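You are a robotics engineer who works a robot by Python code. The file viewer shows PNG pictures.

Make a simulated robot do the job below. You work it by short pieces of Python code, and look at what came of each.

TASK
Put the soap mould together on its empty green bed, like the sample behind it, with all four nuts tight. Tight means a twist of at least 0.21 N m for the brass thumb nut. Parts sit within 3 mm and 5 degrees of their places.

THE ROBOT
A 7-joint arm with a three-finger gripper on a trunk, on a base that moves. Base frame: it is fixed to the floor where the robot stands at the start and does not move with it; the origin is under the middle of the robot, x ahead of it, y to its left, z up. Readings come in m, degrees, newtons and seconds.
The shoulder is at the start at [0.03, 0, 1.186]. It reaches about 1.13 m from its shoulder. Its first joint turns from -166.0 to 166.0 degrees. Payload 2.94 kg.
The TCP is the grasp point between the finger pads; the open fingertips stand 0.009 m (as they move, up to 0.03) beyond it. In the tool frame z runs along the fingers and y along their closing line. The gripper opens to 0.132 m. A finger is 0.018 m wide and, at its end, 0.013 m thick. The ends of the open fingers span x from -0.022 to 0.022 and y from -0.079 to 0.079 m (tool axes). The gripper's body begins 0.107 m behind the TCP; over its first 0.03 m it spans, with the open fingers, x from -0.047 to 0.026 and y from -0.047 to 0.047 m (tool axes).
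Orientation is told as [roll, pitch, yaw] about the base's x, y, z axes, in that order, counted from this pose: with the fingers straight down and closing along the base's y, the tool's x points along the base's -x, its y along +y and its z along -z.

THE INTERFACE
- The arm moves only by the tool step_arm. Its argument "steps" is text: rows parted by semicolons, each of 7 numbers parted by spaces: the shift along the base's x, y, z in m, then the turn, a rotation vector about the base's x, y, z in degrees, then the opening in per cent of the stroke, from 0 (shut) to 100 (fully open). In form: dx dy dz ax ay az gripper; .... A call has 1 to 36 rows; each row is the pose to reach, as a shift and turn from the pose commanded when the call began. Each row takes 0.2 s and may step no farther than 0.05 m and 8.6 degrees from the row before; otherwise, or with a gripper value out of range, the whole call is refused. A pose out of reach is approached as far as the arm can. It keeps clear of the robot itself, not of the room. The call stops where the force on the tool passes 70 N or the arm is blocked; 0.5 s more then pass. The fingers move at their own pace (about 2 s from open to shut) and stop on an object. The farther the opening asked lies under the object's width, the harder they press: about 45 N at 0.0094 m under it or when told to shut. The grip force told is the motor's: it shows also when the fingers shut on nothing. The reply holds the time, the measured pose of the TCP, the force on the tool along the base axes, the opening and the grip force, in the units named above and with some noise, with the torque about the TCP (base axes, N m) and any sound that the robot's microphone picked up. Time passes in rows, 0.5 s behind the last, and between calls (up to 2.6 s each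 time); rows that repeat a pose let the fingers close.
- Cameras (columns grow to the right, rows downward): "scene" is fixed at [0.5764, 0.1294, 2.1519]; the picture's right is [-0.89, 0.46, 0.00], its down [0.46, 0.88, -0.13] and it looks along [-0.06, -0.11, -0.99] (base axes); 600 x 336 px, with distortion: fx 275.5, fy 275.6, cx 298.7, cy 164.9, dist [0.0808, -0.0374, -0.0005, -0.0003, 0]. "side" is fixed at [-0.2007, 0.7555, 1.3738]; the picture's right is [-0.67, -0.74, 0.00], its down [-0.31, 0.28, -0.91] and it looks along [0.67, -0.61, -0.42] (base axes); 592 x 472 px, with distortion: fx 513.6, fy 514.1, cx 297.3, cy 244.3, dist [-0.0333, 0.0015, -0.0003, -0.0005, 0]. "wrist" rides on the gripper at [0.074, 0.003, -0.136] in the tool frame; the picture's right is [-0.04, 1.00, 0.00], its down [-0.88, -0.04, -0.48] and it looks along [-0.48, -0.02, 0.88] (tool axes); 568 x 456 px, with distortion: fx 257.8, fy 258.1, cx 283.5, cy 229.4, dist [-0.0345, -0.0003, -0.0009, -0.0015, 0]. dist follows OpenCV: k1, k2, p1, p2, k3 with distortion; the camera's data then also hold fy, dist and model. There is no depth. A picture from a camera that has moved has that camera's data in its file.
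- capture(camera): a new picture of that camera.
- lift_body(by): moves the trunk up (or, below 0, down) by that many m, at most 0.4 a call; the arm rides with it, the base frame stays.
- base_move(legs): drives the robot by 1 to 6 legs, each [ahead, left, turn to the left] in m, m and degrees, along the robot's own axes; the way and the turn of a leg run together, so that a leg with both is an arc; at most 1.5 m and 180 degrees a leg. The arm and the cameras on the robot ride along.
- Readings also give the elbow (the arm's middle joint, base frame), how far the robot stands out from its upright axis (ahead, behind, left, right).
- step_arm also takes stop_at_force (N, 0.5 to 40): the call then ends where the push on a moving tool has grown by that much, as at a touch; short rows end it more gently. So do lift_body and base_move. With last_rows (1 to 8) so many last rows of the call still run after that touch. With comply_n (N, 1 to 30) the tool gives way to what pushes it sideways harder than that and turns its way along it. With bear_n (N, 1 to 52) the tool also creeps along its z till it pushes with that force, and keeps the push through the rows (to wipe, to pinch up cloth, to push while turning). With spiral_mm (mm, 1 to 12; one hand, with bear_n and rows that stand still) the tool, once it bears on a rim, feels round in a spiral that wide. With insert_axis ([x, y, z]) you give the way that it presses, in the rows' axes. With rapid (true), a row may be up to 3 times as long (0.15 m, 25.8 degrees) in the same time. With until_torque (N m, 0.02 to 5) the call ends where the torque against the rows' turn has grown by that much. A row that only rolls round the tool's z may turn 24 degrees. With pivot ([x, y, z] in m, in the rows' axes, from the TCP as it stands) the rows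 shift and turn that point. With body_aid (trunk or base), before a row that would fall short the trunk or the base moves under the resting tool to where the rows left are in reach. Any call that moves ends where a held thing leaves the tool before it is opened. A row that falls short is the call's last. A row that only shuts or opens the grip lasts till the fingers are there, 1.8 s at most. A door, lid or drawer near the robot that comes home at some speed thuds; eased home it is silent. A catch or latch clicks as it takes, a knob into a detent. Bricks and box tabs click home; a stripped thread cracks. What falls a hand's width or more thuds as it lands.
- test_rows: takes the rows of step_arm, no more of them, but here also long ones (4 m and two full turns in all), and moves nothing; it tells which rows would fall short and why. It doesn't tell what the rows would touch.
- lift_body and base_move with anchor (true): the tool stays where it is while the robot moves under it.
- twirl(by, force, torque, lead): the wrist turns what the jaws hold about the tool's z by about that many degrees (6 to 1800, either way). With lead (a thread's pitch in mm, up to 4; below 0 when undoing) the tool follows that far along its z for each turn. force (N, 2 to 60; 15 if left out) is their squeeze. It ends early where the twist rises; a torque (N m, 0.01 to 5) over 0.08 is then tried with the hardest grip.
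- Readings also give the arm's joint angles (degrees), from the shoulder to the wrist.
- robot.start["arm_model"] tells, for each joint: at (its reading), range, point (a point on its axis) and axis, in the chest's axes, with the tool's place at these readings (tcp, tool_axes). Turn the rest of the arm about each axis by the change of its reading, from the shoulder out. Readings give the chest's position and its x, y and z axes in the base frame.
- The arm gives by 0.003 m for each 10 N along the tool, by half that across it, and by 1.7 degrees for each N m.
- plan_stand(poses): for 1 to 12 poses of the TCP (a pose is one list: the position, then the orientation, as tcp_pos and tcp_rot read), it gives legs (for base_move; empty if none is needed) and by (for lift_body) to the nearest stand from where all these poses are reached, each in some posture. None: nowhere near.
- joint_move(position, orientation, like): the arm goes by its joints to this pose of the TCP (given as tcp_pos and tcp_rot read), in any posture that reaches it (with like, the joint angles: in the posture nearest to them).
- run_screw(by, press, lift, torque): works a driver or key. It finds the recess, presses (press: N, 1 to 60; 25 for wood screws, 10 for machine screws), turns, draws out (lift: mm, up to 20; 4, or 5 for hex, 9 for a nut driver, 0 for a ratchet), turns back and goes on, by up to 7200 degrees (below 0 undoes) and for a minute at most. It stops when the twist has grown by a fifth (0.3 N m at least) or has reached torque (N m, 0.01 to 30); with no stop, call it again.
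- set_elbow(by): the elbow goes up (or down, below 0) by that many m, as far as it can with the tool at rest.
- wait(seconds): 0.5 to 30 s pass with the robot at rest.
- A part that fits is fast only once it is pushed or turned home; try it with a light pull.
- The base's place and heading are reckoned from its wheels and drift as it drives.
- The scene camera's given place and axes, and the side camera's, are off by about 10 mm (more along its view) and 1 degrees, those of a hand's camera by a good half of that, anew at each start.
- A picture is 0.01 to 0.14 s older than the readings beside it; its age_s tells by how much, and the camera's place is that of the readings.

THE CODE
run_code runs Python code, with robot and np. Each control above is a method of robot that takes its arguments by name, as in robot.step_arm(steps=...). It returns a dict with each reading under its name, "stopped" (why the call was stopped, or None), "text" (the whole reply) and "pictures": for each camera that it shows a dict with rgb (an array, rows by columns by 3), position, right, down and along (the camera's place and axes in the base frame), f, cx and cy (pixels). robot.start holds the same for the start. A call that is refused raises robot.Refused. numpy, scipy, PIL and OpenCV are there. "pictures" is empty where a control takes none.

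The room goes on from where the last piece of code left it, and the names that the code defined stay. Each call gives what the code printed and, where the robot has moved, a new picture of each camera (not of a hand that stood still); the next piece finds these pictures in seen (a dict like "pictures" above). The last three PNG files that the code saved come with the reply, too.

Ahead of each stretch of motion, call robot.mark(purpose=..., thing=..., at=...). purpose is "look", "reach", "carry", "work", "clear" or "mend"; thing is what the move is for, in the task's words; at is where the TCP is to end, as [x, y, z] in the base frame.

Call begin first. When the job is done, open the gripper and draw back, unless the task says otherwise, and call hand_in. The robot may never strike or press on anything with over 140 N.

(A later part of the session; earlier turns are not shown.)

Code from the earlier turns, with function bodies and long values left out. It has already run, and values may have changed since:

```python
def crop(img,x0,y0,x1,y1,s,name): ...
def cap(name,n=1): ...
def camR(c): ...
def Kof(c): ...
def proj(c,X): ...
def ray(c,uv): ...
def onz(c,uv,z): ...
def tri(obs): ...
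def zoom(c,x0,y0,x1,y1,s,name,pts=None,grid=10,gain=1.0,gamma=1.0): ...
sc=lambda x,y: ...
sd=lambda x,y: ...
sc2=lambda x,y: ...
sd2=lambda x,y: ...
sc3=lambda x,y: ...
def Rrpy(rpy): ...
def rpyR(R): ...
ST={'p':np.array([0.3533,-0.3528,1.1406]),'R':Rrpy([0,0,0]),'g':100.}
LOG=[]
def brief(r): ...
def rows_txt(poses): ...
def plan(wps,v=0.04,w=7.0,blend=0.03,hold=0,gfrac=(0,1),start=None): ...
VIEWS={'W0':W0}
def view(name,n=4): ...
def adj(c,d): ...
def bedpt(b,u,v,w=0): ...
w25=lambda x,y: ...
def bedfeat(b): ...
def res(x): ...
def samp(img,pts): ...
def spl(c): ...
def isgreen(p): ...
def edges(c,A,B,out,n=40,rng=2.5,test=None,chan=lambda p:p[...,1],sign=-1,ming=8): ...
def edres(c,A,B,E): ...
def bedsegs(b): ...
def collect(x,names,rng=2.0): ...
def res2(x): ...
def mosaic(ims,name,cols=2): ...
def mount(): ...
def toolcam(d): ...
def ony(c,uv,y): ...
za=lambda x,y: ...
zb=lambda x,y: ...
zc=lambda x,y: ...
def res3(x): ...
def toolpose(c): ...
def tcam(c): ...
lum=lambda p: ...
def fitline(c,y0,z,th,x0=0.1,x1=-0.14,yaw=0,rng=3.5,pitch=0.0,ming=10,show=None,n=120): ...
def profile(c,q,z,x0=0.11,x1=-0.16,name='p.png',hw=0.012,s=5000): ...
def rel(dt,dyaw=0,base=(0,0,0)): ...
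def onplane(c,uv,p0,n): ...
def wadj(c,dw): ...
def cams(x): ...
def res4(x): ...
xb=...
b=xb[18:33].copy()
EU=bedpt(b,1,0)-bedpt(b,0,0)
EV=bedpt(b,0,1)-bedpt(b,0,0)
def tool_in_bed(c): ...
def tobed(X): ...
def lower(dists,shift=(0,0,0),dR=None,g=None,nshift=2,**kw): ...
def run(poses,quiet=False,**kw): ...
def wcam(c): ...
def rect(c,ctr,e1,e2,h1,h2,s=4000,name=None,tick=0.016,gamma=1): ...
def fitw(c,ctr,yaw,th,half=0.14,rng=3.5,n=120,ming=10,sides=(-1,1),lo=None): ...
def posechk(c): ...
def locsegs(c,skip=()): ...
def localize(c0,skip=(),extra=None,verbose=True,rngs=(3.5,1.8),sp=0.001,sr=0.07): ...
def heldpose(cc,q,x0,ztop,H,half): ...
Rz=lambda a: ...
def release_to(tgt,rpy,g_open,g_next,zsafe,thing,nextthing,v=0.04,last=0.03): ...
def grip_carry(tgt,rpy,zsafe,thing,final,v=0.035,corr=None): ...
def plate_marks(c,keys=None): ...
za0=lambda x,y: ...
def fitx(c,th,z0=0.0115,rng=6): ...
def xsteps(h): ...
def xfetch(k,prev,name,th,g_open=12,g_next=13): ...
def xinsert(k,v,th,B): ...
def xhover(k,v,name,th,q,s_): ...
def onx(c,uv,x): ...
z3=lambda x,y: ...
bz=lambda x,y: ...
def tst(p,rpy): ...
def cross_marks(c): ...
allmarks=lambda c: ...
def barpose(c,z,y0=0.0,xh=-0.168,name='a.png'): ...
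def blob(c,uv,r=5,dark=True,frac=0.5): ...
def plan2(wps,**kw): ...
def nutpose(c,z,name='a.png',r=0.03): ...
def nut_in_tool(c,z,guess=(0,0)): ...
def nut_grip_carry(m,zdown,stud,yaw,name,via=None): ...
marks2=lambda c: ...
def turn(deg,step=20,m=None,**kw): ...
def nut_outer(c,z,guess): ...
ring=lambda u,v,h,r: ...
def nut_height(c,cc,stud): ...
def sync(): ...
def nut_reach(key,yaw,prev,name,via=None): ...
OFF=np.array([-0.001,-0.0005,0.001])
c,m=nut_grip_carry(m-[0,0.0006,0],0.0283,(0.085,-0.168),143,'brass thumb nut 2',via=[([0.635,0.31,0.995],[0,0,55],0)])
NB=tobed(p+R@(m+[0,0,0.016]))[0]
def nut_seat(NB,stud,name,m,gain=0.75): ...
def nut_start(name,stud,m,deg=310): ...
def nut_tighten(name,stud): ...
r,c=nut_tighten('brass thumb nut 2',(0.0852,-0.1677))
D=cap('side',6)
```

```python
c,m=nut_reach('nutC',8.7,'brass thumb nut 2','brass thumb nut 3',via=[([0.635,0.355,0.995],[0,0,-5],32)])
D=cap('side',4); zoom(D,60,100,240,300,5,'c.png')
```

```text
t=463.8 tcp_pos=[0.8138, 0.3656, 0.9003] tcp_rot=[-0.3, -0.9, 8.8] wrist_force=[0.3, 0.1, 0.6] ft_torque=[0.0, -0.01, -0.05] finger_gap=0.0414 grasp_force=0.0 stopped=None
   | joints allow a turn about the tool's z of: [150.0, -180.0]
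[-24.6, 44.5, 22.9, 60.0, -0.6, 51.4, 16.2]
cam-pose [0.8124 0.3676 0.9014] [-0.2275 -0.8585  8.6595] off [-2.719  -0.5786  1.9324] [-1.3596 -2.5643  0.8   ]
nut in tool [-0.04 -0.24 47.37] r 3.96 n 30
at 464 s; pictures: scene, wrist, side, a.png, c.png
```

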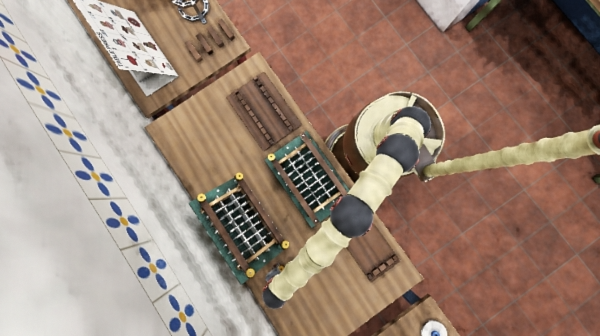

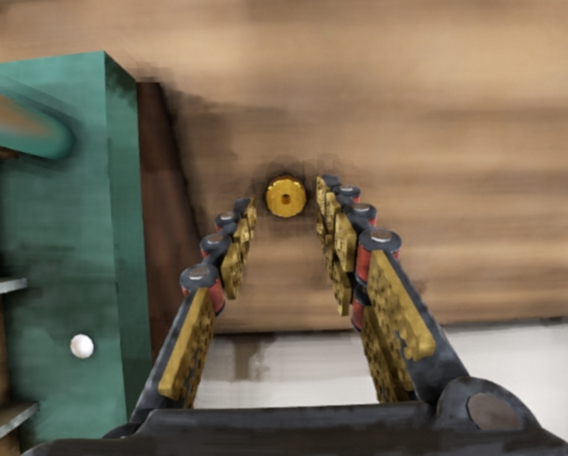

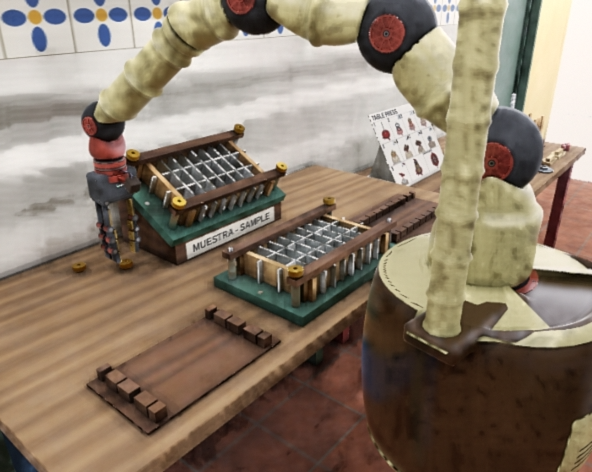

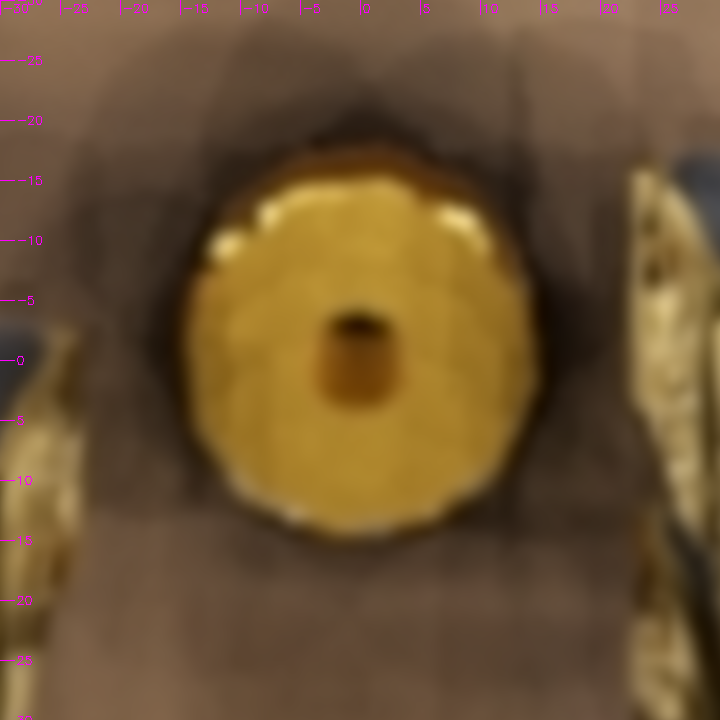

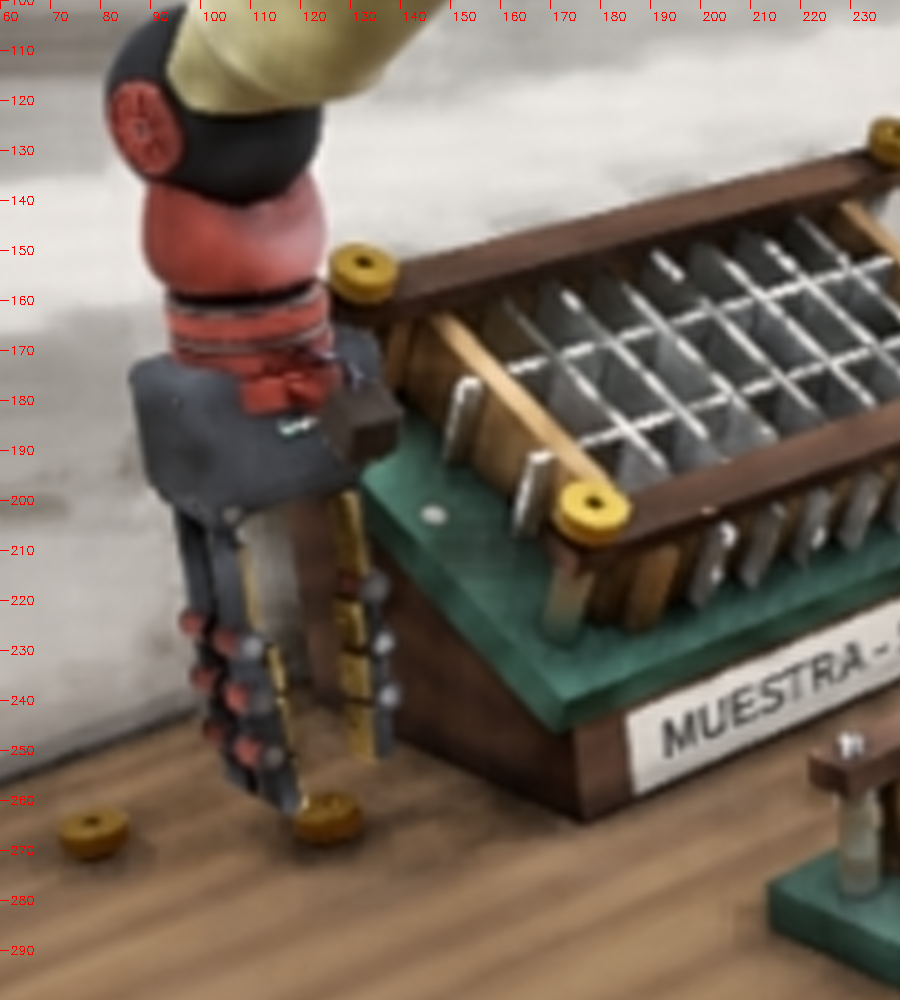

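```python
def sync():
    r=ST['r']; ST['p']=np.array(r['tcp_pos'])-np.array([-0.001,-0.0015,0.001]); ST['R']=Rrpy(r['tcp_rot']); ST['g']=r['finger_gap']/0.132*100
def nut_grip_carry(c,m,stud,yaw,name,via=None,upright=False):
    p,R=toolpose(c); rp=(rpyR(R)+np.array(ST['r']['tcp_rot']))/2; Rm=Rrpy(rp)
    d=Rm@(m-[0,0.0003,0]); zdown=-d[2]-0.0185; sh=d*[1,1,0]*0.8; dR=None
    if upright: ST['R']=Rm; dR=Rrpy([0,0,rp[2]])@Rm.T
    n=int(np.ceil((zdown-0.003)/0.005)); ds=list(np.linspace(0,zdown-0.003,n+1)[1:])+[zdown,zdown]
    r=lower(ds,shift=sh,dR=dR,stop_at_force=6); assert r['stopped'] is None
    r=run([(ST['p'].copy(),ST['R'],0)])
    if r['grasp_force']<35: r=robot.wait(seconds=0.5); ST['r']=r
    assert 0.026<r['finger_gap']<0.032
    c=view(name+'g'); posechk(c); p,R=toolpose(c); zt=(p[2]+r['tcp_pos'][2])/2-0.8535
    m=nut_in_tool(c,zt); p0=ST['p'].copy()
    t=bedpt(b,*stud,0.076+0.016+zt)-OFF-Rrpy([0,0,yaw])@np.array([m[0],m[1],0])
    robot.mark(purpose='carry',thing=name,at=bedpt(b,*stud,0.084+zt).tolist())
    wps=[([p0[0],p0[1],0.995],None,0)]+(via or [])+[([t[0],t[1],0.995],[0,0,yaw],0),(t,None,0)]
    r=run(plan(wps,hold=1,blend=0.05,v=0.04)); print(r['joint angles'])
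    c=view(name+'h'); posechk(c); m=nut_in_tool(c,zt,m[:2]); return c,m
OFF=np.array([-0.0015,-0.0003,0.001])
c,m=nut_grip_carry(c,m,(-0.085,-0.168),131,'brass thumb nut 3',via=[([0.655,0.355,0.995],[0,0,35],0)],upright=True)
cc=localize(c,extra=marks2,verbose=True); p,R=tool_in_bed(cc); NB=tobed(p+R@(m+[0,0,0.016]))[0]; print(tobed(p)*1e3,rpyR(R),'nut bottom',NB*1e3)
D=cap('side',6); Dd=adj(D,xb[12:18]); zoom(Dd,360,180,420,240,14,'c.png',pts=proj(Dd,ring(NB[0],NB[1],NB[2]+0.016,0.0145)+ring(NB[0],NB[1],NB[2]+0.006,0.0145)+[bedpt(b,-0.085,-0.168,0.07)]))
rect(cc,bedpt(b,-0.04,-0.1,0.05),EV,EU,0.12,0.1,s=4000,name='b.png')
```

```text
t=465.6 tcp_pos=[0.8137, 0.3651, 0.8701] tcp_rot=[0.3, -0.1, 8.7] wrist_force=[0.6, -0.1, -0.8] ft_torque=[-0.05, -0.02, 0.03] finger_gap=0.0414 grasp_force=0.1 stopped=None
   | joints allow a turn about the tool's z of: [150.0, -180.0]
t=466.7 tcp_pos=[0.8141, 0.3649, 0.8702] tcp_rot=[0.2, 0.0, 8.7] wrist_force=[0.5, 0.5, 0.2] ft_torque=[0.0, 0.0, -0.02] finger_gap=0.0278 grasp_force=43.8 stopped=None
   | mean force: [0.09, -0.11, 0.11]
   | joints allow a turn about the tool's z of: [150.0, -180.0]
cam-pose [0.8142 0.3665 0.8726] [0.1721 0.1581 8.7119] off [-1.6534 -1.1291  1.9447] [-1.7572 -2.759  -0.4429]
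nut in tool [ 0.62  0.1  17.89] r 4.04 n 30
t=472.6 tcp_pos=[0.4611, -0.1185, 0.9682] tcp_rot=[0.3, 0.2, 131.1] wrist_force=[-0.1, 0.3, -0.6] ft_torque=[-0.02, 0.01, 0.02] finger_gap=0.0278 grasp_force=44.9 stopped=None
   | joints allow a turn about the tool's z of: [330.0, -10.0]
[28.5, -7.7, 39.9, 117.6, -0.7, 30.0, -158.9]
cam-pose [ 0.4618 -0.1179  0.9694] [  0.3623   0.3065 130.9257] off [-1.6871 -1.0548  0.7118] [-2.3727 -1.6064 -0.4773]
nut in tool [ 0.58  0.05 17.89] r 3.94 n 30
loc d [-1.05  1.77  1.48] [-0.161 -0.037  0.21 ] ou:9/0.04 ou:3/-1.19 g2t:6/0.12 g2t:6/0.13 g2t:6/0.10 g2t:6/0.17 g2t:6/0.20 g2t:6/0.16 g2t:6/0.22 g2t:6/0.08 g1t:6/-0.06 g1t:6/-0.07 g1t:6/-0.10 g1t:6/-0.12 g1t:6/-0.19 g1t:6/-0.22 g1t:6/-0.22 g1t:6/-0.35 x:4/0.28 x:8/0.28 x:7/0.12 x:5/-0.21 x:8/-0.24 x:8/-0.39 x:6/0.32 x:8/0.30 x:8/0.16 x:7/0.17 x:8/0.18 x:8/0.04 x:6/-0.31 x:8/-0.29 x:8/-0.30 x:7/-0.10 x:8/-0.08 x:8/-0.10 x:6/-0.14 x:8/-0.10 x:8/-0.15 x:6/-0.23 x:8/-0.11 x:8/-0.11 x:6/0.07 x:8/0.10 x:8/0.38
[[ -86.5083 -166.7466  110.9071]] [  0.4398   0.4526 131.1358] nut bottom [ -86.3171 -167.6331   77.0203]
at 473 s; pictures: scene, wrist, side, c.png, b.png
```

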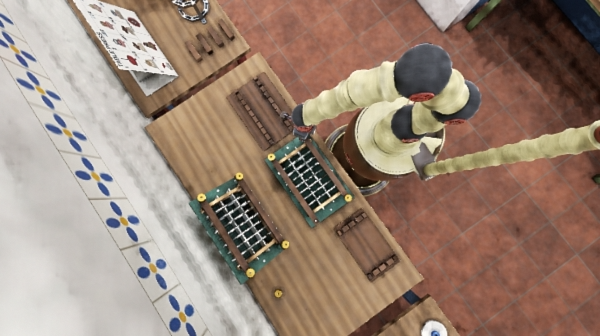

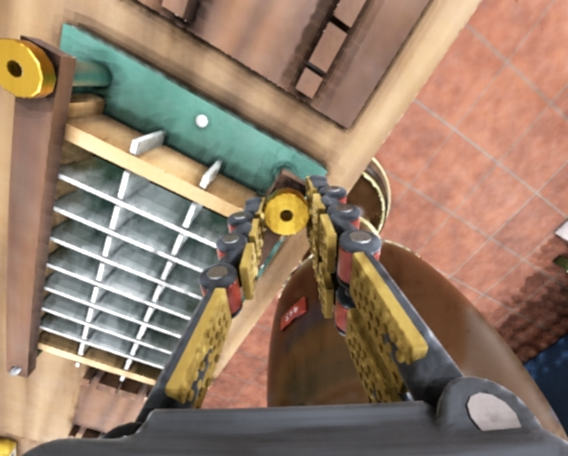

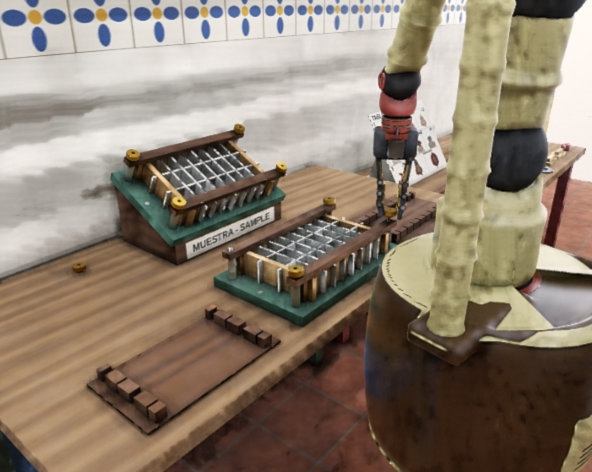

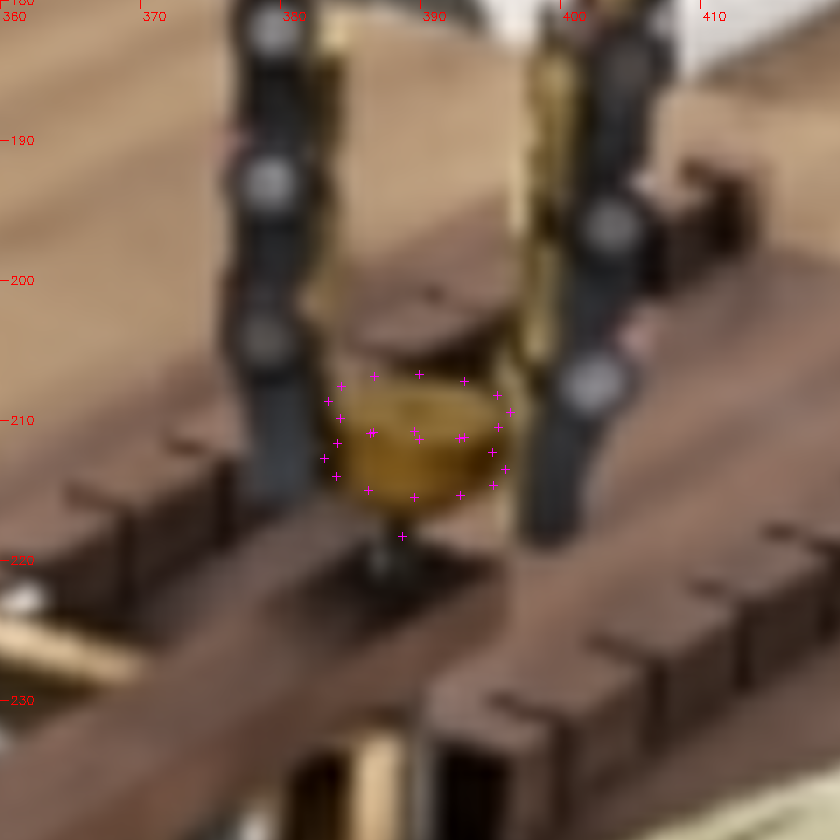

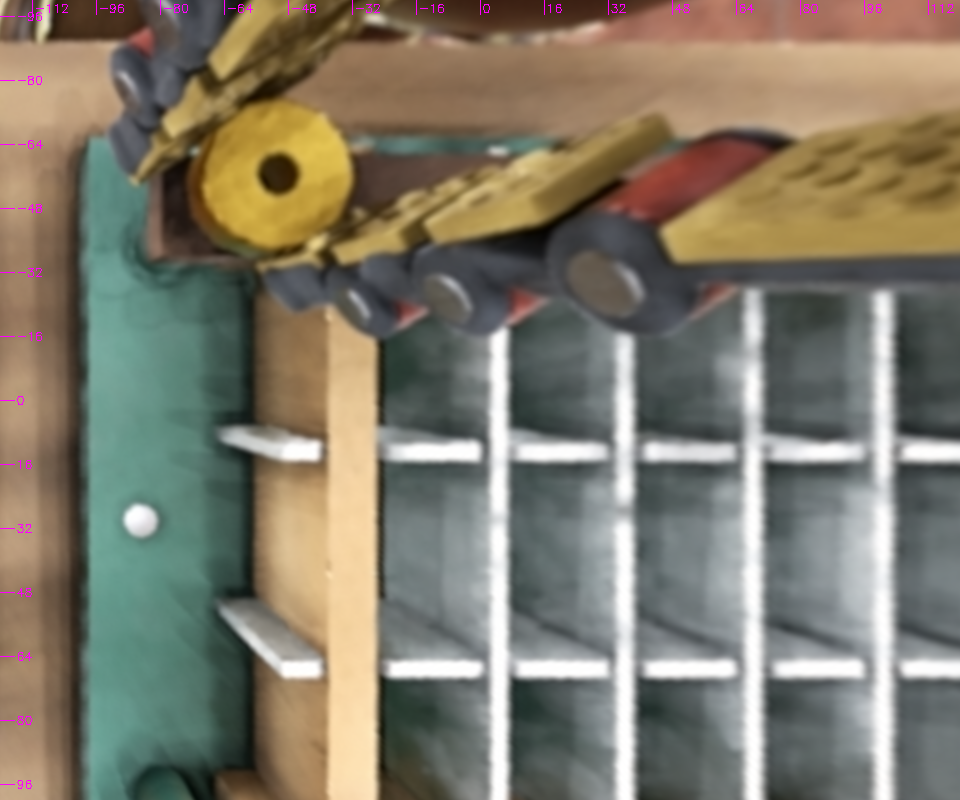

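```python
def nut_seat(NB,stud,name,m,gain=0.75):
    d=(np.array(stud)-NB[:2]); assert np.linalg.norm(d)<0.004
    robot.mark(purpose='carry',thing=name,at=bedpt(b,*stud,0.084+m[2]).tolist())
    h=NB[2]-0.0683; rp=np.array(ST['r']['tcp_rot']); dR=Rrpy([0.3*rp[0],0.3*rp[1],rp[2]])@Rrpy(rp).T
    r=lower(list(np.arange(0.001,h+0.0055,0.0015)),shift=(EU*d[0]+EV*d[1])*gain,dR=dR,nshift=1,stop_at_force=4)
    c=view(name+'s'); m2=nut_in_tool(c,m[2],m[:2]); cc=localize(c,extra=marks2,verbose=False); p,R=tool_in_bed(cc)
    N=tobed(p+R@(m2+[0,0,0.016]))[0]; print(tobed(p)*1e3,rpyR(R),'nut bottom',N*1e3); return N
stud=(-0.0851,-0.1678)
N=nut_seat(NB,stud,'brass thumb nut 3',m)
assert N[2]<0.0693 and np.linalg.norm(N[:2]-stud)<0.0012
r,N0,N1=nut_start('brass thumb nut 3',stud,m)
```

```text
t=474.5 tcp_pos=[0.4615, -0.1189, 0.9618] tcp_rot=[0.0, 0.0, 131.0] wrist_force=[0.3, -0.6, -2.0] ft_torque=[-0.03, 0.04, 0.0] finger_gap=0.0278 grasp_force=44.8 stopped=stopped in row 7: the force on the tool changed by as much as was asked; the commanded pose now lies on the row's line, as far along as the tool got
   | joints allow a turn about the tool's z of: [330.0, -10.0]
nut in tool [ 0.57  0.01 17.89] r 3.94 n 30
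[[ -85.2596 -167.4126  103.6556]] [  0.0918   0.247  131.1284] nut bottom [ -84.9306 -168.0494   69.7646]
Traceback (most recent call last):
  File "code74", line 11, in <module>
    assert N[2]<0.0693 and np.linalg.norm(N[:2]-stud)<0.0012
           ^^^^^^^^^^^^^^^^^^^^^^^^^^^^^^^^^^^^^^^^^^^^^^^^^
AssertionError
at 475 s; pictures: scene, wrist, side
```

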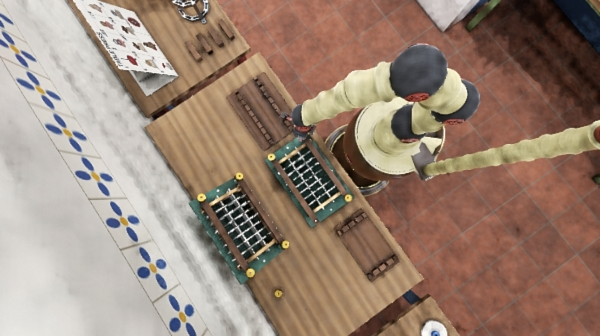

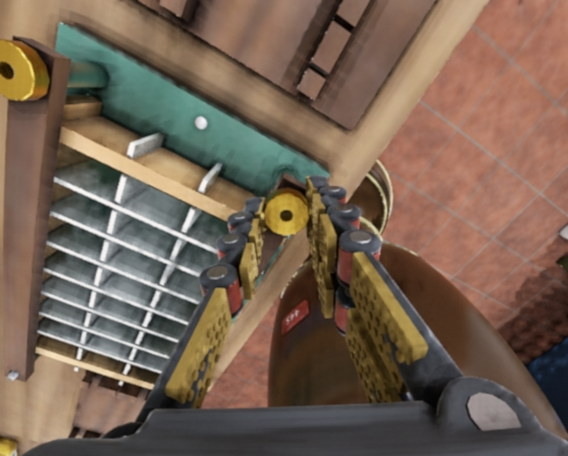

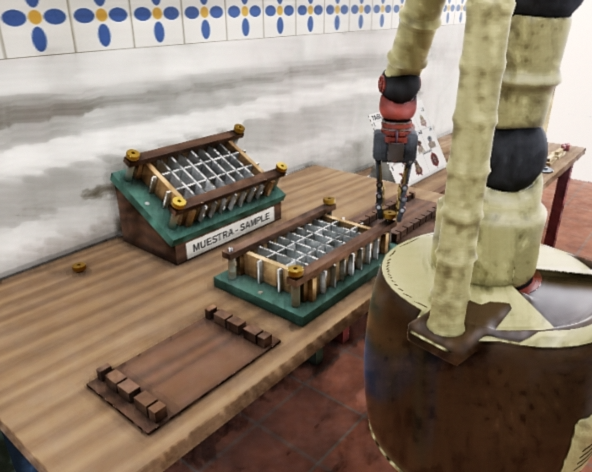

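```python
print(nut_outer(VIEWS['brass thumb nut 3s'],m[2],m[:2])*1e3,nut_outer(VIEWS['brass thumb nut 2s'],0.01818,(-0.0009,0))*1e3)
r,N0,N1=nut_start('brass thumb nut 3',stud,m)
```

```text
[ 0.6284 -0.0206 14.2356] [-0.8663 -0.0208 14.2421]
t=478.4 tcp_pos=[0.462, -0.119, 0.9608] tcp_rot=[0.1, 0.0, -179.2] wrist_force=[-4.5, -2.3, 3.2] ft_torque=[-0.03, 0.0, 0.04] finger_gap=0.0278 grasp_force=45.0 stopped=None
   | joints allow a turn about the tool's z of: [20.0, -320.0]
[28.7, -6.5, 40.2, 117.2, -0.1, 29.0, 150.5]
nut in tool [ 0.6   0.02 17.89] r 3.94 n 30
nut bottom [ -84.6504 -167.9479   68.4007]
t=479.2 tcp_pos=[0.462, -0.119, 0.9608] tcp_rot=[0.1, 0.0, -179.1] wrist_force=[1.9, -0.9, -5.0] ft_torque=[-0.02, -0.04, -0.05] finger_gap=0.0278 grasp_force=45.0 stopped=None
   | mean force: [1.3, -1.53, -4.29]
   | joints allow a turn about the tool's z of: [20.0, -320.0]
nut in tool [ 0.61  0.02 17.89] r 3.94 n 30
nut bottom [ -84.6418 -167.9786   68.4483]
at 479 s; pictures: scene, wrist, side
```

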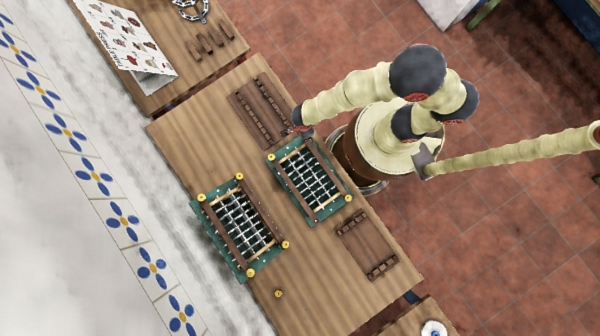

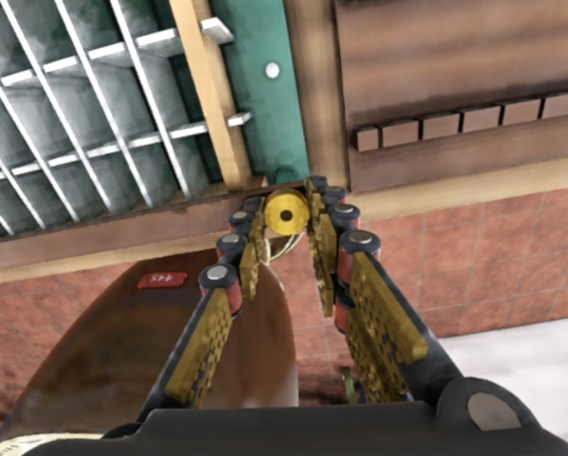

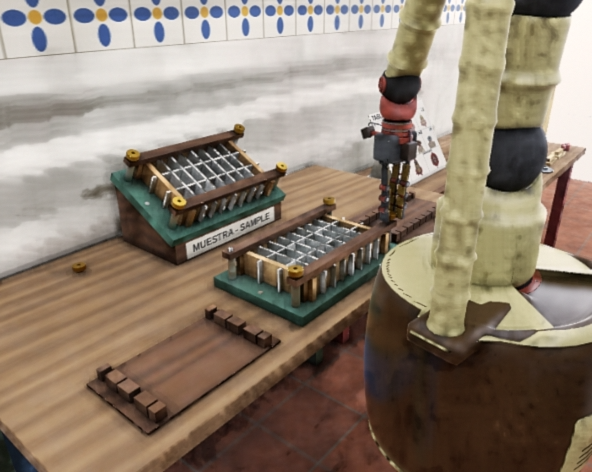

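```python
r,c=nut_tighten('brass thumb nut 3',(-0.0848,-0.1679))
print(r['joint angles'])
D=cap('side',6); zoom(D,360,180,420,240,14,'c.png'); zoom(c,220,150,360,290,6,'b.png')
```

```text
t=547.0 tcp_pos=[0.464, -0.1194, 0.9575] tcp_rot=[0.1, 0.7, -179.0] wrist_force=[-0.1, 0.2, -0.2] ft_torque=[0.0, 0.02, 0.0] finger_gap=0.0418 grasp_force=0.1 stopped=None
   | mean force: [-0.37, 0.04, -0.62]
   | fingers rolled: 1080.0
   | strokes: 7
[[ -84.5976 -167.5123   97.7359]] [   0.2991    0.9721 -178.853 ]
nut in tool [-0.44  0.19 17.74] r 3.96 n 30
nut top [ -84.7809 -167.7777   79.9848] outer r 14.388704991408314
t=568.1 tcp_pos=[0.4634, -0.1189, 0.9556] tcp_rot=[0.0, -0.7, -74.1] wrist_force=[0.0, 0.4, -0.2] ft_torque=[-0.04, 0.01, 0.01] finger_gap=0.0418 grasp_force=0.1 stopped=the twist at the wrist rose to the torque asked for
   | mean force: [-0.26, -0.15, 0.34]
   | fingers rolled: 63.0
   | strokes: 3
[[ -85.3686 -167.5063   97.3484]] [  0.0781  -0.637  -73.9548]
nut in tool [-0.45  0.16 17.35] r 3.90 n 30
nut top [ -85.1228 -167.9318   80.392 ] outer r 14.295307786092176
[28.5, -5.0, 38.6, 118.6, -0.9, 27.2, 46.3]
at 568 s; pictures: scene, wrist, side, c.png, b.png
```

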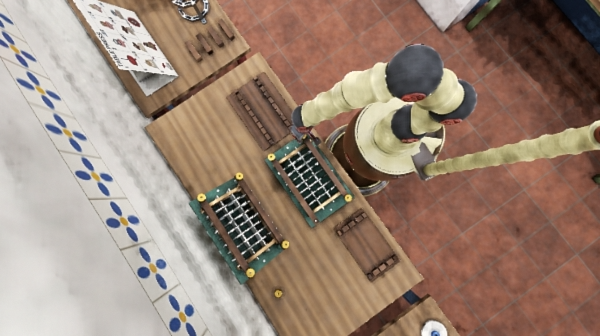

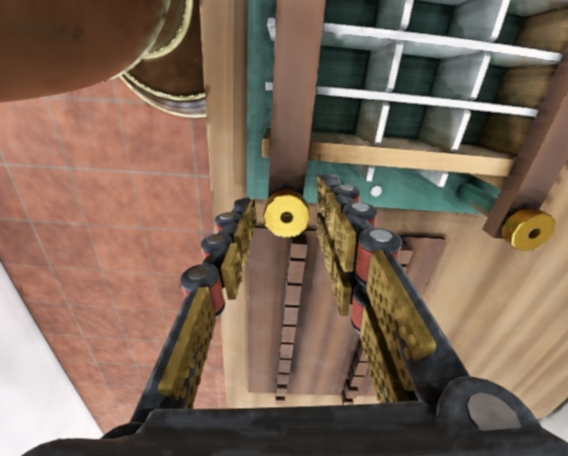

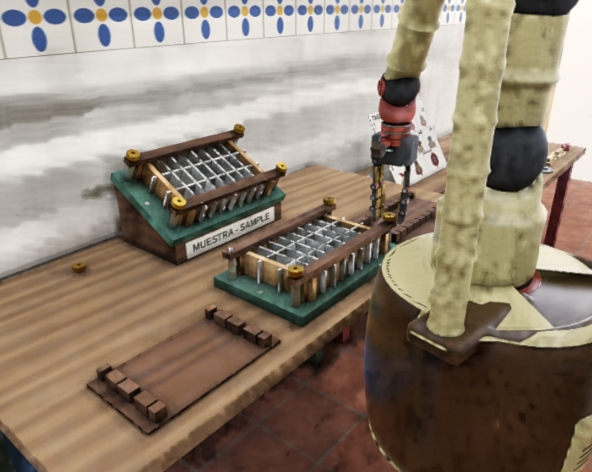

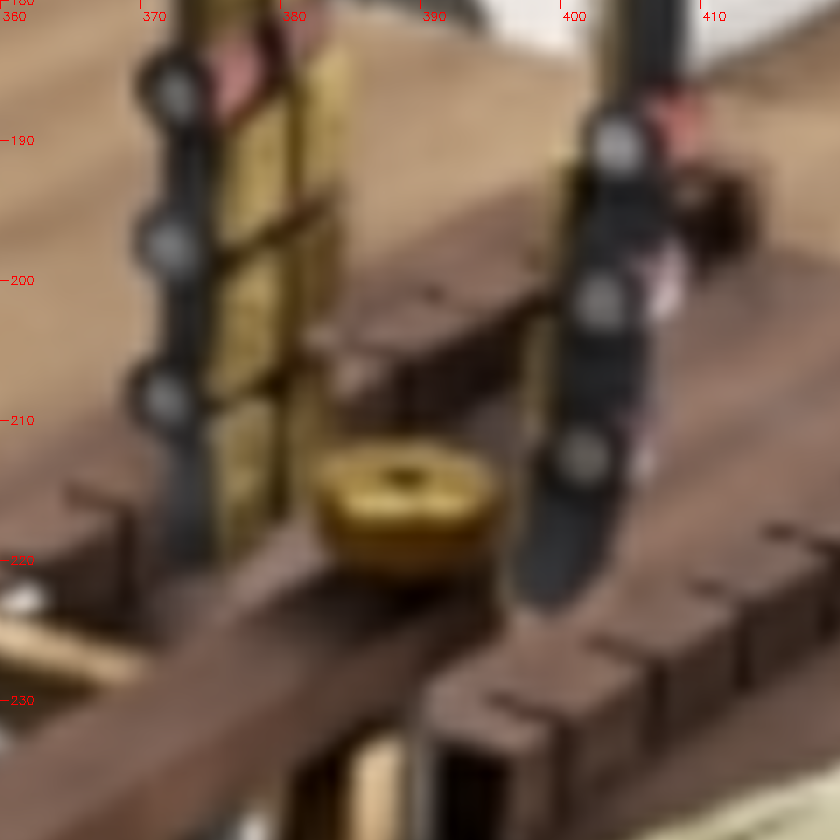

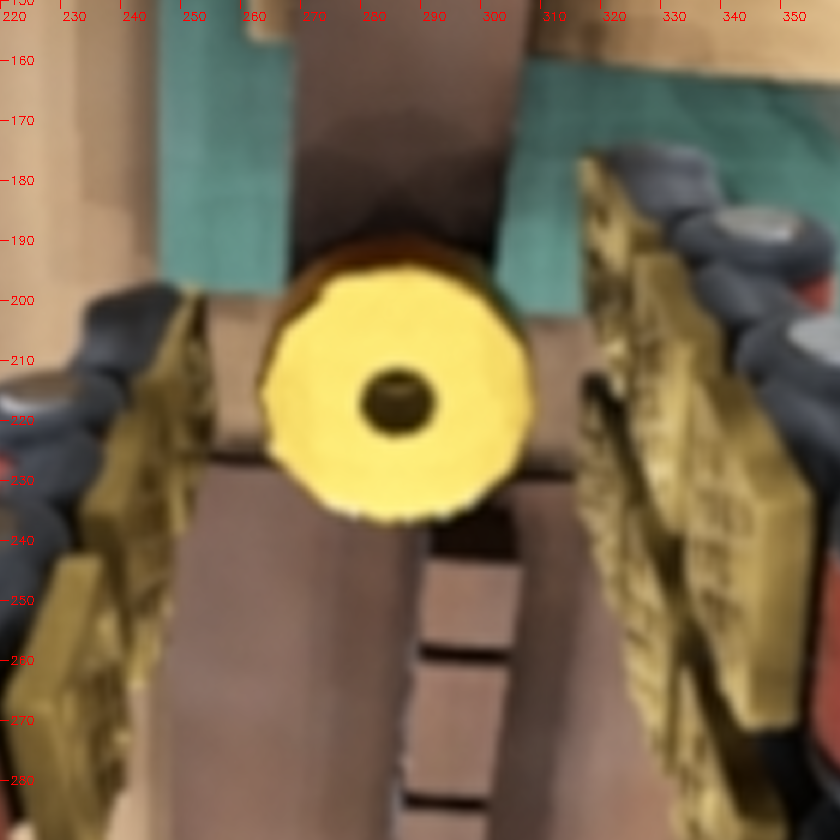

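```python
OFF=np.array([-0.0015,-0.0003,0.001])
c,m=nut_reach('nutD',45,'brass thumb nut 3','brass thumb nut 4',via=[([0.64,0.36,0.995],[0,0,10],32)])
assert np.linalg.norm(m[:2])<0.005 and max(abs(x) for x in ST['r']['tcp_rot'][:2])<1
stud=(0.0852,0.1678)
c,m=nut_grip_carry(c,m,stud,181,'brass thumb nut 4',via=[([0.67,0.38,0.995],[0,0,120],0)],upright=max(abs(x) for x in ST['r']['tcp_rot'][:2])>0.4)
cc=localize(c,extra=marks2,verbose=True); p,R=tool_in_bed(cc); NB=tobed(p+R@(m+[0,0,0.016]))[0]; print(tobed(p)*1e3,rpyR(R),'nut bottom',NB*1e3)
D=cap('side',6); Dd=adj(D,xb[12:18]); zoom(Dd,200,210,260,270,14,'c.png',pts=proj(Dd,ring(NB[0],NB[1],NB[2]+0.016,0.0145)+ring(NB[0],NB[1],NB[2]+0.006,0.0145)+[bedpt(b,0.085,0.168,0.07)]))
rect(cc,bedpt(b,0.04,0.1,0.05),EV,EU,0.12,0.1,s=4000,name='b.png')
```

```text
t=573.8 tcp_pos=[0.87, 0.4531, 0.9002] tcp_rot=[0.3, 0.0, 44.9] wrist_force=[-0.1, 0.0, -0.4] ft_torque=[0.0, 0.03, -0.01] finger_gap=0.0418 grasp_force=0.2 stopped=None
   | joints allow a turn about the tool's z of: [190.0, -150.0]
[-28.0, 64.4, 10.1, 38.9, 0.4, 66.1, -17.1]
cam-pose [0.8696 0.4529 0.9003] [ 0.3197 -0.0653 44.8095] off [-2.0847 -0.9868  0.7665] [-1.7102 -0.7932  0.7   ]
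nut in tool [ 0.38 -0.31 46.73] r 3.96 n 30
t=575.6 tcp_pos=[0.8699, 0.452, 0.8738] tcp_rot=[0.3, 0.0, 44.9] wrist_force=[-0.5, -0.8, -0.2] ft_torque=[0.0, 0.0, 0.02] finger_gap=0.0418 grasp_force=0.0 stopped=None
   | joints allow a turn about the tool's z of: [190.0, -150.0]
t=577.0 tcp_pos=[0.8701, 0.4525, 0.8738] tcp_rot=[0.3, 0.3, 44.8] wrist_force=[-2.1, -0.2, -0.5] ft_torque=[0.0, -0.01, 0.01] finger_gap=0.0279 grasp_force=44.8 stopped=None
   | mean force: [-0.08, 0.08, -0.01]
   | joints allow a turn about the tool's z of: [190.0, -150.0]
cam-pose [0.8693 0.4522 0.8734] [ 0.2554  0.1433 44.8952] off [-2.4049 -1.259   2.1384] [-1.6115 -0.987   2.5361]
nut in tool [-0.42  0.7  20.1 ] r 4.04 n 30
t=583.2 tcp_pos=[0.5805, 0.2388, 0.9721] tcp_rot=[0.3, -0.1, -179.2] wrist_force=[0.4, 0.7, -1.2] ft_torque=[0.02, 0.0, 0.01] finger_gap=0.0279 grasp_force=45.2 stopped=None
   | joints allow a turn about the tool's z of: [330.0, -10.0]
[-21.9, 5.6, 35.0, 103.2, -0.1, 36.3, -158.9]
cam-pose [0.5807 0.2404 0.9722] [   0.1971   -0.1644 -179.0848] off [-1.1495 -0.4472  1.3158] [-1.3621 -2.0962  1.2154]
nut in tool [-0.44  0.72 20.1 ] r 3.94 n 30
loc d [-0.11 -0.73  0.04] [0.198 0.154 0.061] ou:2/-0.04 ov:59/-0.02 g2t:6/-0.15 g2t:6/-0.11 g2t:6/-0.16 g2t:6/-0.11 g2t:6/-0.10 g2t:4/0.58 g1t:3/0.20 g1t:6/0.15 g1t:6/0.14 g1t:6/0.06 g1t:6/0.13 g1t:4/0.16 x:8/-0.19 x:7/-0.08 x:8/-0.22 x:8/-0.10 x:6/-0.11 x:8/0.18 x:8/0.32 x:6/0.33 x:8/-0.14 x:8/-0.04 x:6/0.02 x:5/-0.04 x:8/0.07 x:6/0.06 x:5/-0.04 x:6/-0.19 x:2/-0.12 x:2/0.85
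[[ 85.5203 167.953  112.648 ]] [  -0.0031   -0.3147 -179.0233] nut bottom [ 84.7888 167.3252  76.5498]
at 583 s; pictures: scene, wrist, side, a.png, c.png, b.png
```

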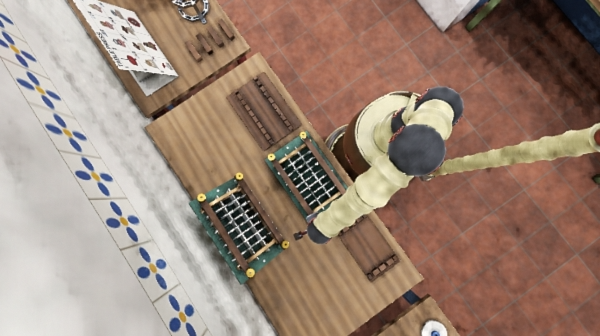

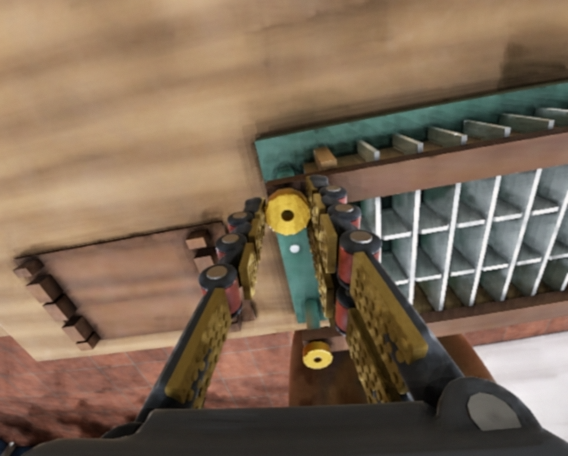

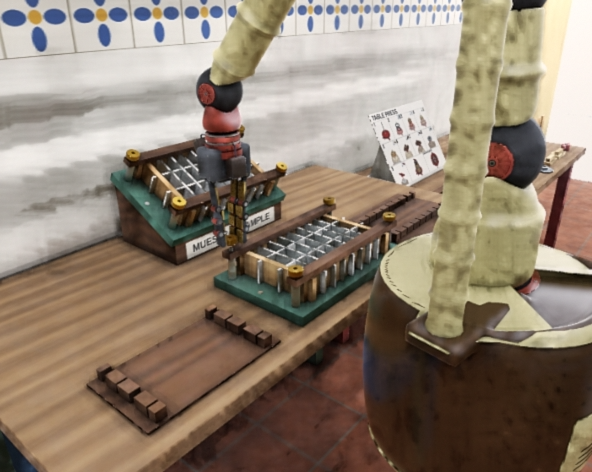

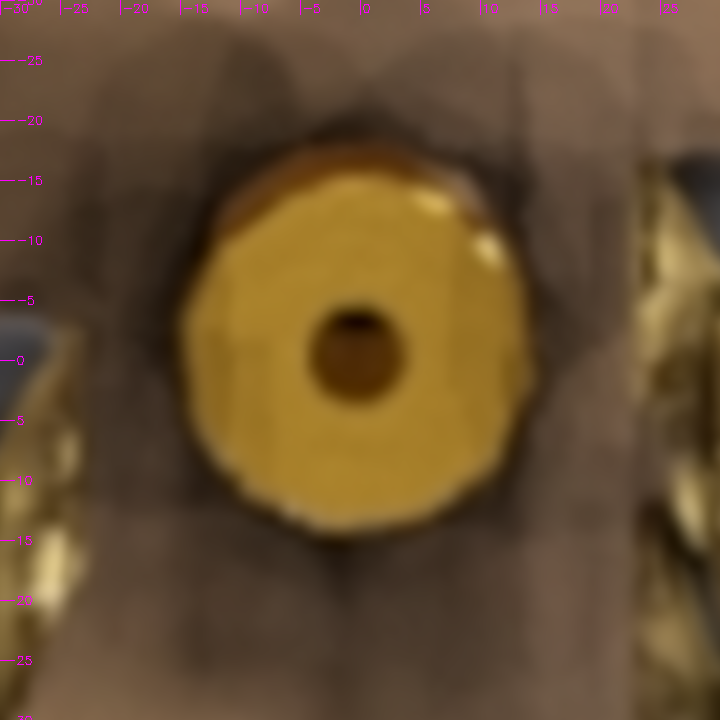

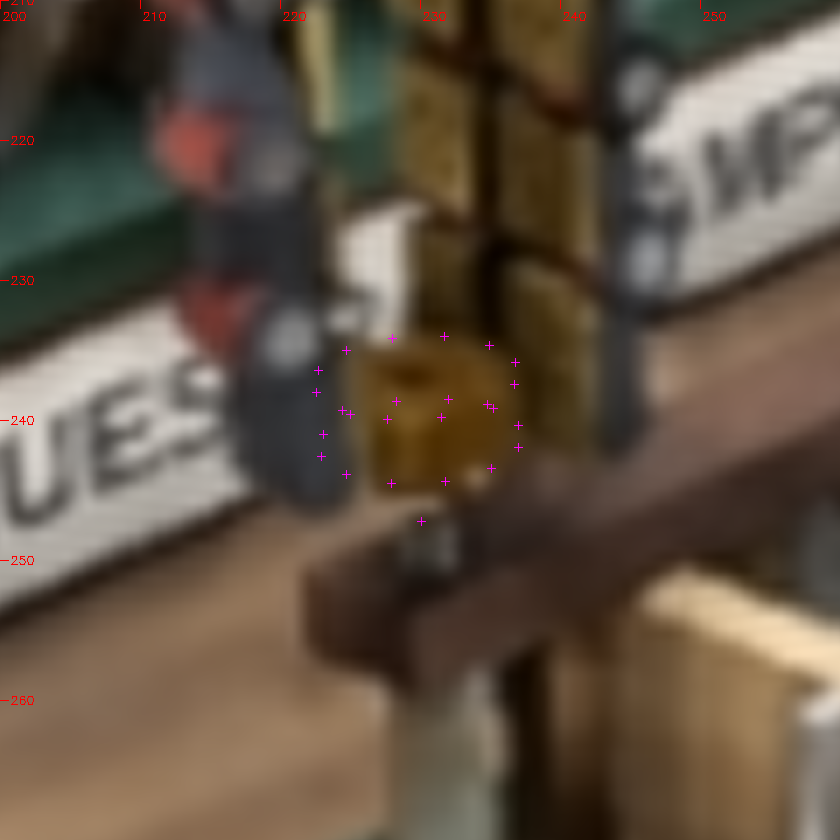

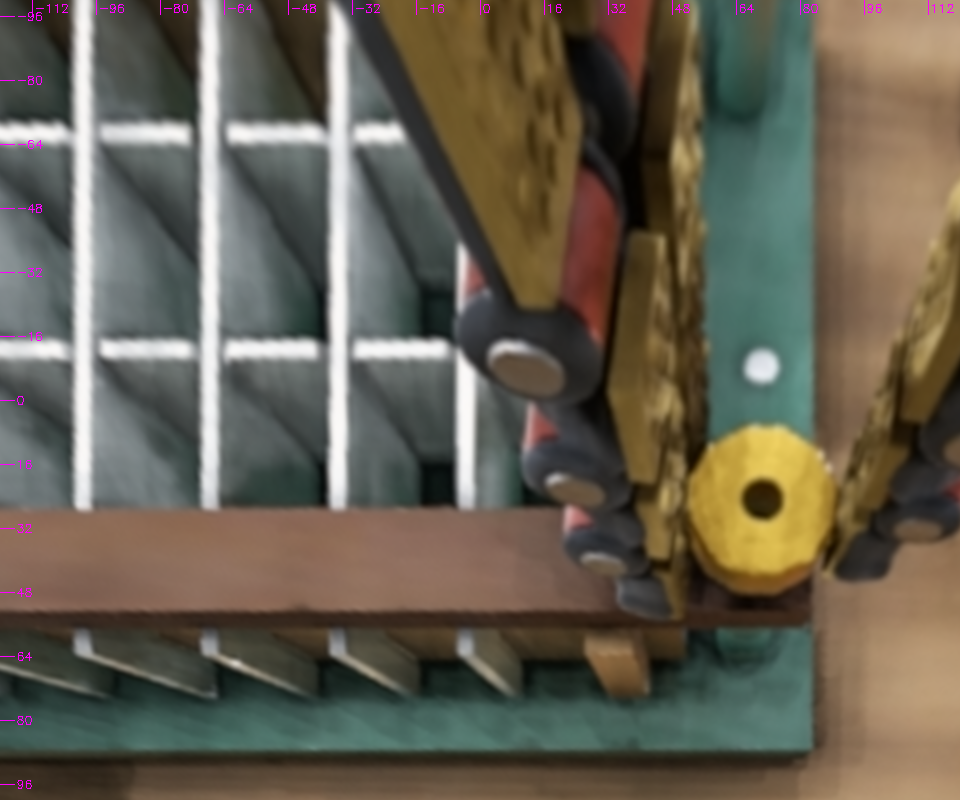

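```python
D=cap('side',12); Dd=adj(D,xb[12:18]); zoom(Dd,215,226,247,262,28,'c.png',pts=proj(Dd,[bedpt(b,NB[0],NB[1],NB[2]+0.016)]+ring(NB[0],NB[1],NB[2]+0.016,0.0145)+[bedpt(b,0.085,0.168,0.07)]),gamma=0.6,gain=1.3,grid=2)
print(NB,(np.array(ST['r']['tcp_pos'])),tobed(toolpose(c)[0])*1e3,tobed(np.array(ST['r']['tcp_pos']))*1e3)
hw=blob(c,(318,359),4); print(hw,tobed(onz(cc,hw,b[2]+0.080))*1e3); hw=blob(c,(294.5,249),6,dark=False); print(tobed(onz(cc,hw,b[2]+0.0005))*1e3)
```

```text
[0.0848 0.1673 0.0765] [0.5805 0.2388 0.9721] [[ 86.03   168.2378 112.4169]] [[ 85.5714 166.6396 112.3165]]
[317.199  359.5632] [[-85.5718 167.9171  80.    ]]
[[ -0.2823 174.2557   0.5   ]]
at 583 s; pictures: c.png
```

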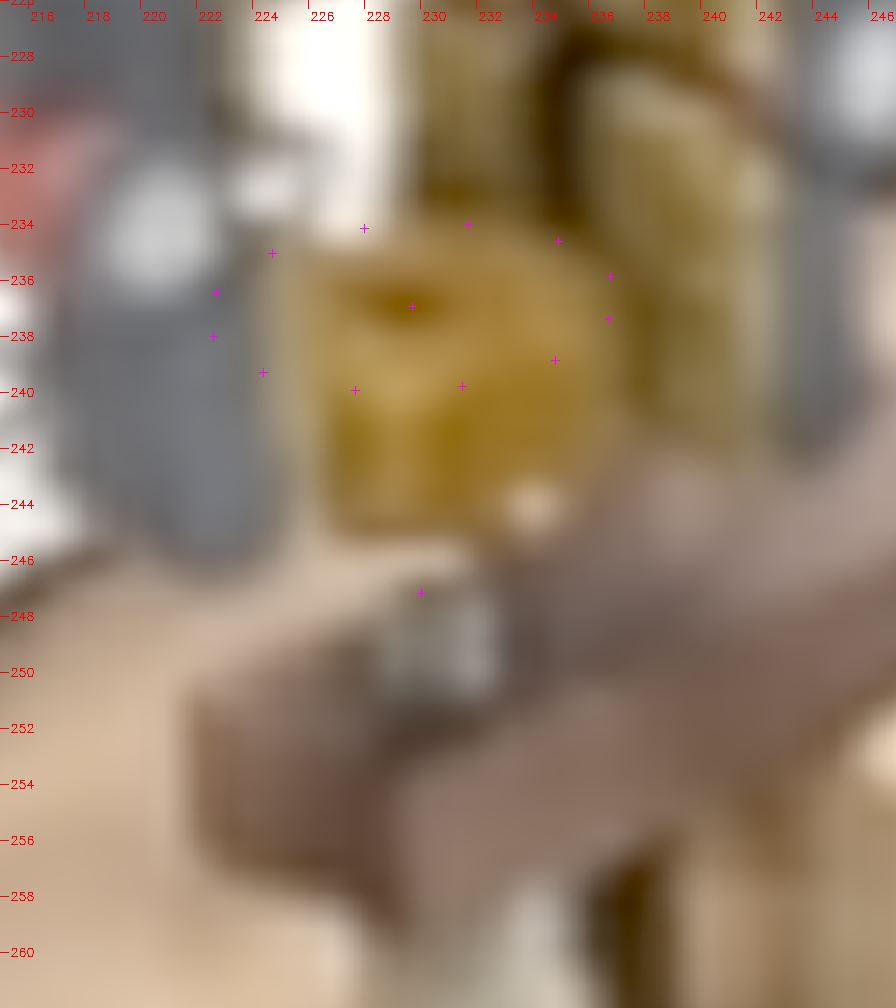

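```python
stud=(0.085,0.1677)
N=nut_seat(NB,stud,'brass thumb nut 4',m,gain=0.5)
assert N[2]<0.0700 and np.linalg.norm(N[:2]-stud)<0.0012
r,N0,N1=nut_start('brass thumb nut 4',stud,m)
```

```text
t=585.1 tcp_pos=[0.5815, 0.238, 0.9654] tcp_rot=[0.3, -0.1, -179.2] wrist_force=[0.2, -0.7, -2.3] ft_torque=[0.02, -0.03, 0.0] finger_gap=0.0279 grasp_force=44.8 stopped=stopped in row 7: the force on the tool changed by as much as was asked; the commanded pose now lies on the row's line, as far along as the tool got
   | joints allow a turn about the tool's z of: [330.0, -10.0]
nut in tool [-0.67  0.76 20.1 ] r 3.98 n 30
[[ 85.6698 168.2037 104.4934]] [  -0.0225   -0.3001 -179.0845] nut bottom [ 84.7145 167.5824  68.396 ]
t=588.9 tcp_pos=[0.58, 0.2386, 0.9631] tcp_rot=[-0.2, -0.2, -129.3] wrist_force=[-2.4, -1.2, 5.4] ft_torque=[0.02, -0.01, 0.02] finger_gap=0.0279 grasp_force=45.3 stopped=None
   | joints allow a turn about the tool's z of: [20.0, -320.0]
[-21.9, 6.2, 35.7, 102.8, 0.1, 35.2, 151.0]
nut in tool [-0.74  0.74 20.1 ] r 3.91 n 30
nut bottom [ 84.7886 167.3648  67.2159]
t=589.8 tcp_pos=[0.58, 0.2386, 0.9631] tcp_rot=[-0.2, -0.1, -129.2] wrist_force=[2.5, 0.4, -3.2] ft_torque=[0.02, -0.07, -0.03] finger_gap=0.0279 grasp_force=44.8 stopped=None
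   | mean force: [1.76, -0.4, -3.48]
   | joints allow a turn about the tool's z of: [20.0, -320.0]
nut in tool [-0.75  0.76 20.1 ] r 3.93 n 30
nut bottom [ 84.4831 167.3148  66.9632]
at 590 s; pictures: scene, wrist, side
```

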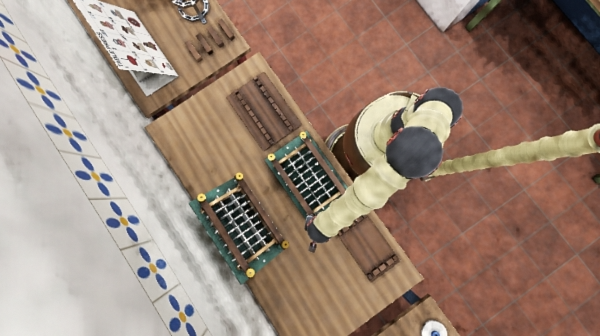

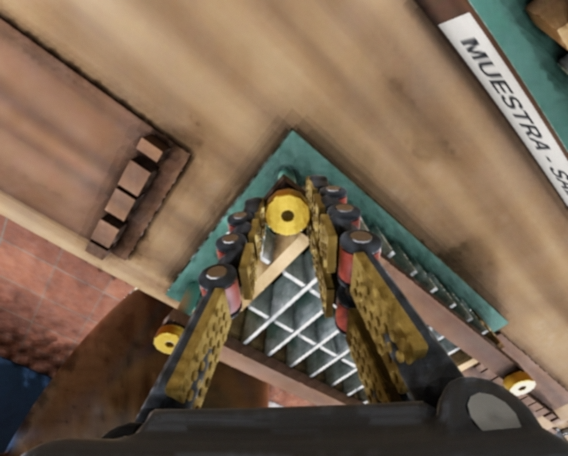

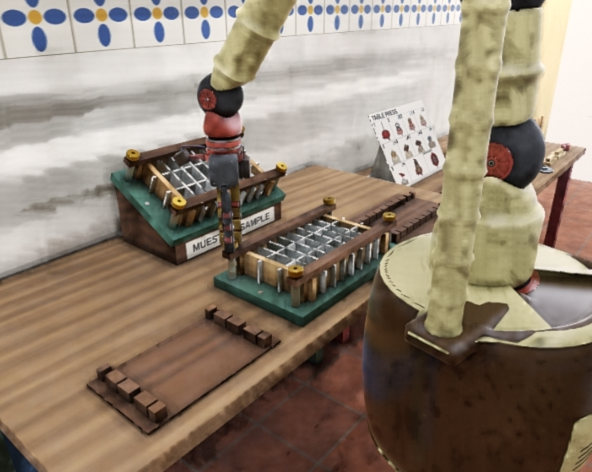

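```python
print(ST['r']['t'],ST['r']['finger_gap'],len(LOG))
c0_=cap('wrist',1); assert np.linalg.norm(np.array(c0_['position'])-VIEWS['brass thumb nut 4p']['position'])<0.004 and abs(ST['r']['t']-589.8)<0.2
robot.mark(purpose='work',thing='brass thumb nut 4',at=bedpt(b,0.085,0.1677,0.099).tolist())
r,c=nut_tighten('brass thumb nut 4',(0.0848,0.1675))
print(r['joint angles'])
D=cap('side',6); zoom(D,200,210,260,270,14,'c.png'); zoom(c,220,150,360,290,6,'b.png')
```

```text
589.8 0.0279 117
t=648.9 tcp_pos=[0.5799, 0.2401, 0.9602] tcp_rot=[-0.5, 0.4, -129.5] wrist_force=[0.1, -0.4, 1.0] ft_torque=[0.0, -0.01, -0.03] finger_gap=0.0421 grasp_force=0.1 stopped=None
   | mean force: [-0.35, -0.26, -0.48]
   | fingers rolled: 900.0
   | strokes: 6
[[ 85.0185 168.9665  99.6773]] [  -0.5904    0.3921 -129.5752]
nut in tool [-1.32  1.22 19.68] r 3.97 n 30
nut top [ 84.8437 167.4468  80.0663] outer r 14.52106775796949
t=682.0 tcp_pos=[0.5811, 0.2379, 0.9556] tcp_rot=[0.7, -0.3, 22.5] wrist_force=[0.4, 0.4, 0.3] ft_torque=[0.02, 0.02, -0.01] finger_gap=0.0426 grasp_force=0.1 stopped=the twist at the wrist rose to the torque asked for
   | mean force: [-0.33, 1.0, -0.39]
   | fingers rolled: 258.0
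   | strokes: 4
[[ 85.2639 167.488   97.3067]] [ 0.6353 -0.1141 22.5681]
nut in tool [ 0.11  0.39 17.31] r 4.04 n 30
nut top [ 84.6924 167.9498  80.7628] outer r 14.0460124524833
[-21.4, 5.8, 37.0, 102.5, 1.2, 34.1, -2.1]
at 682 s; pictures: scene, wrist, side, c.png, b.png
```

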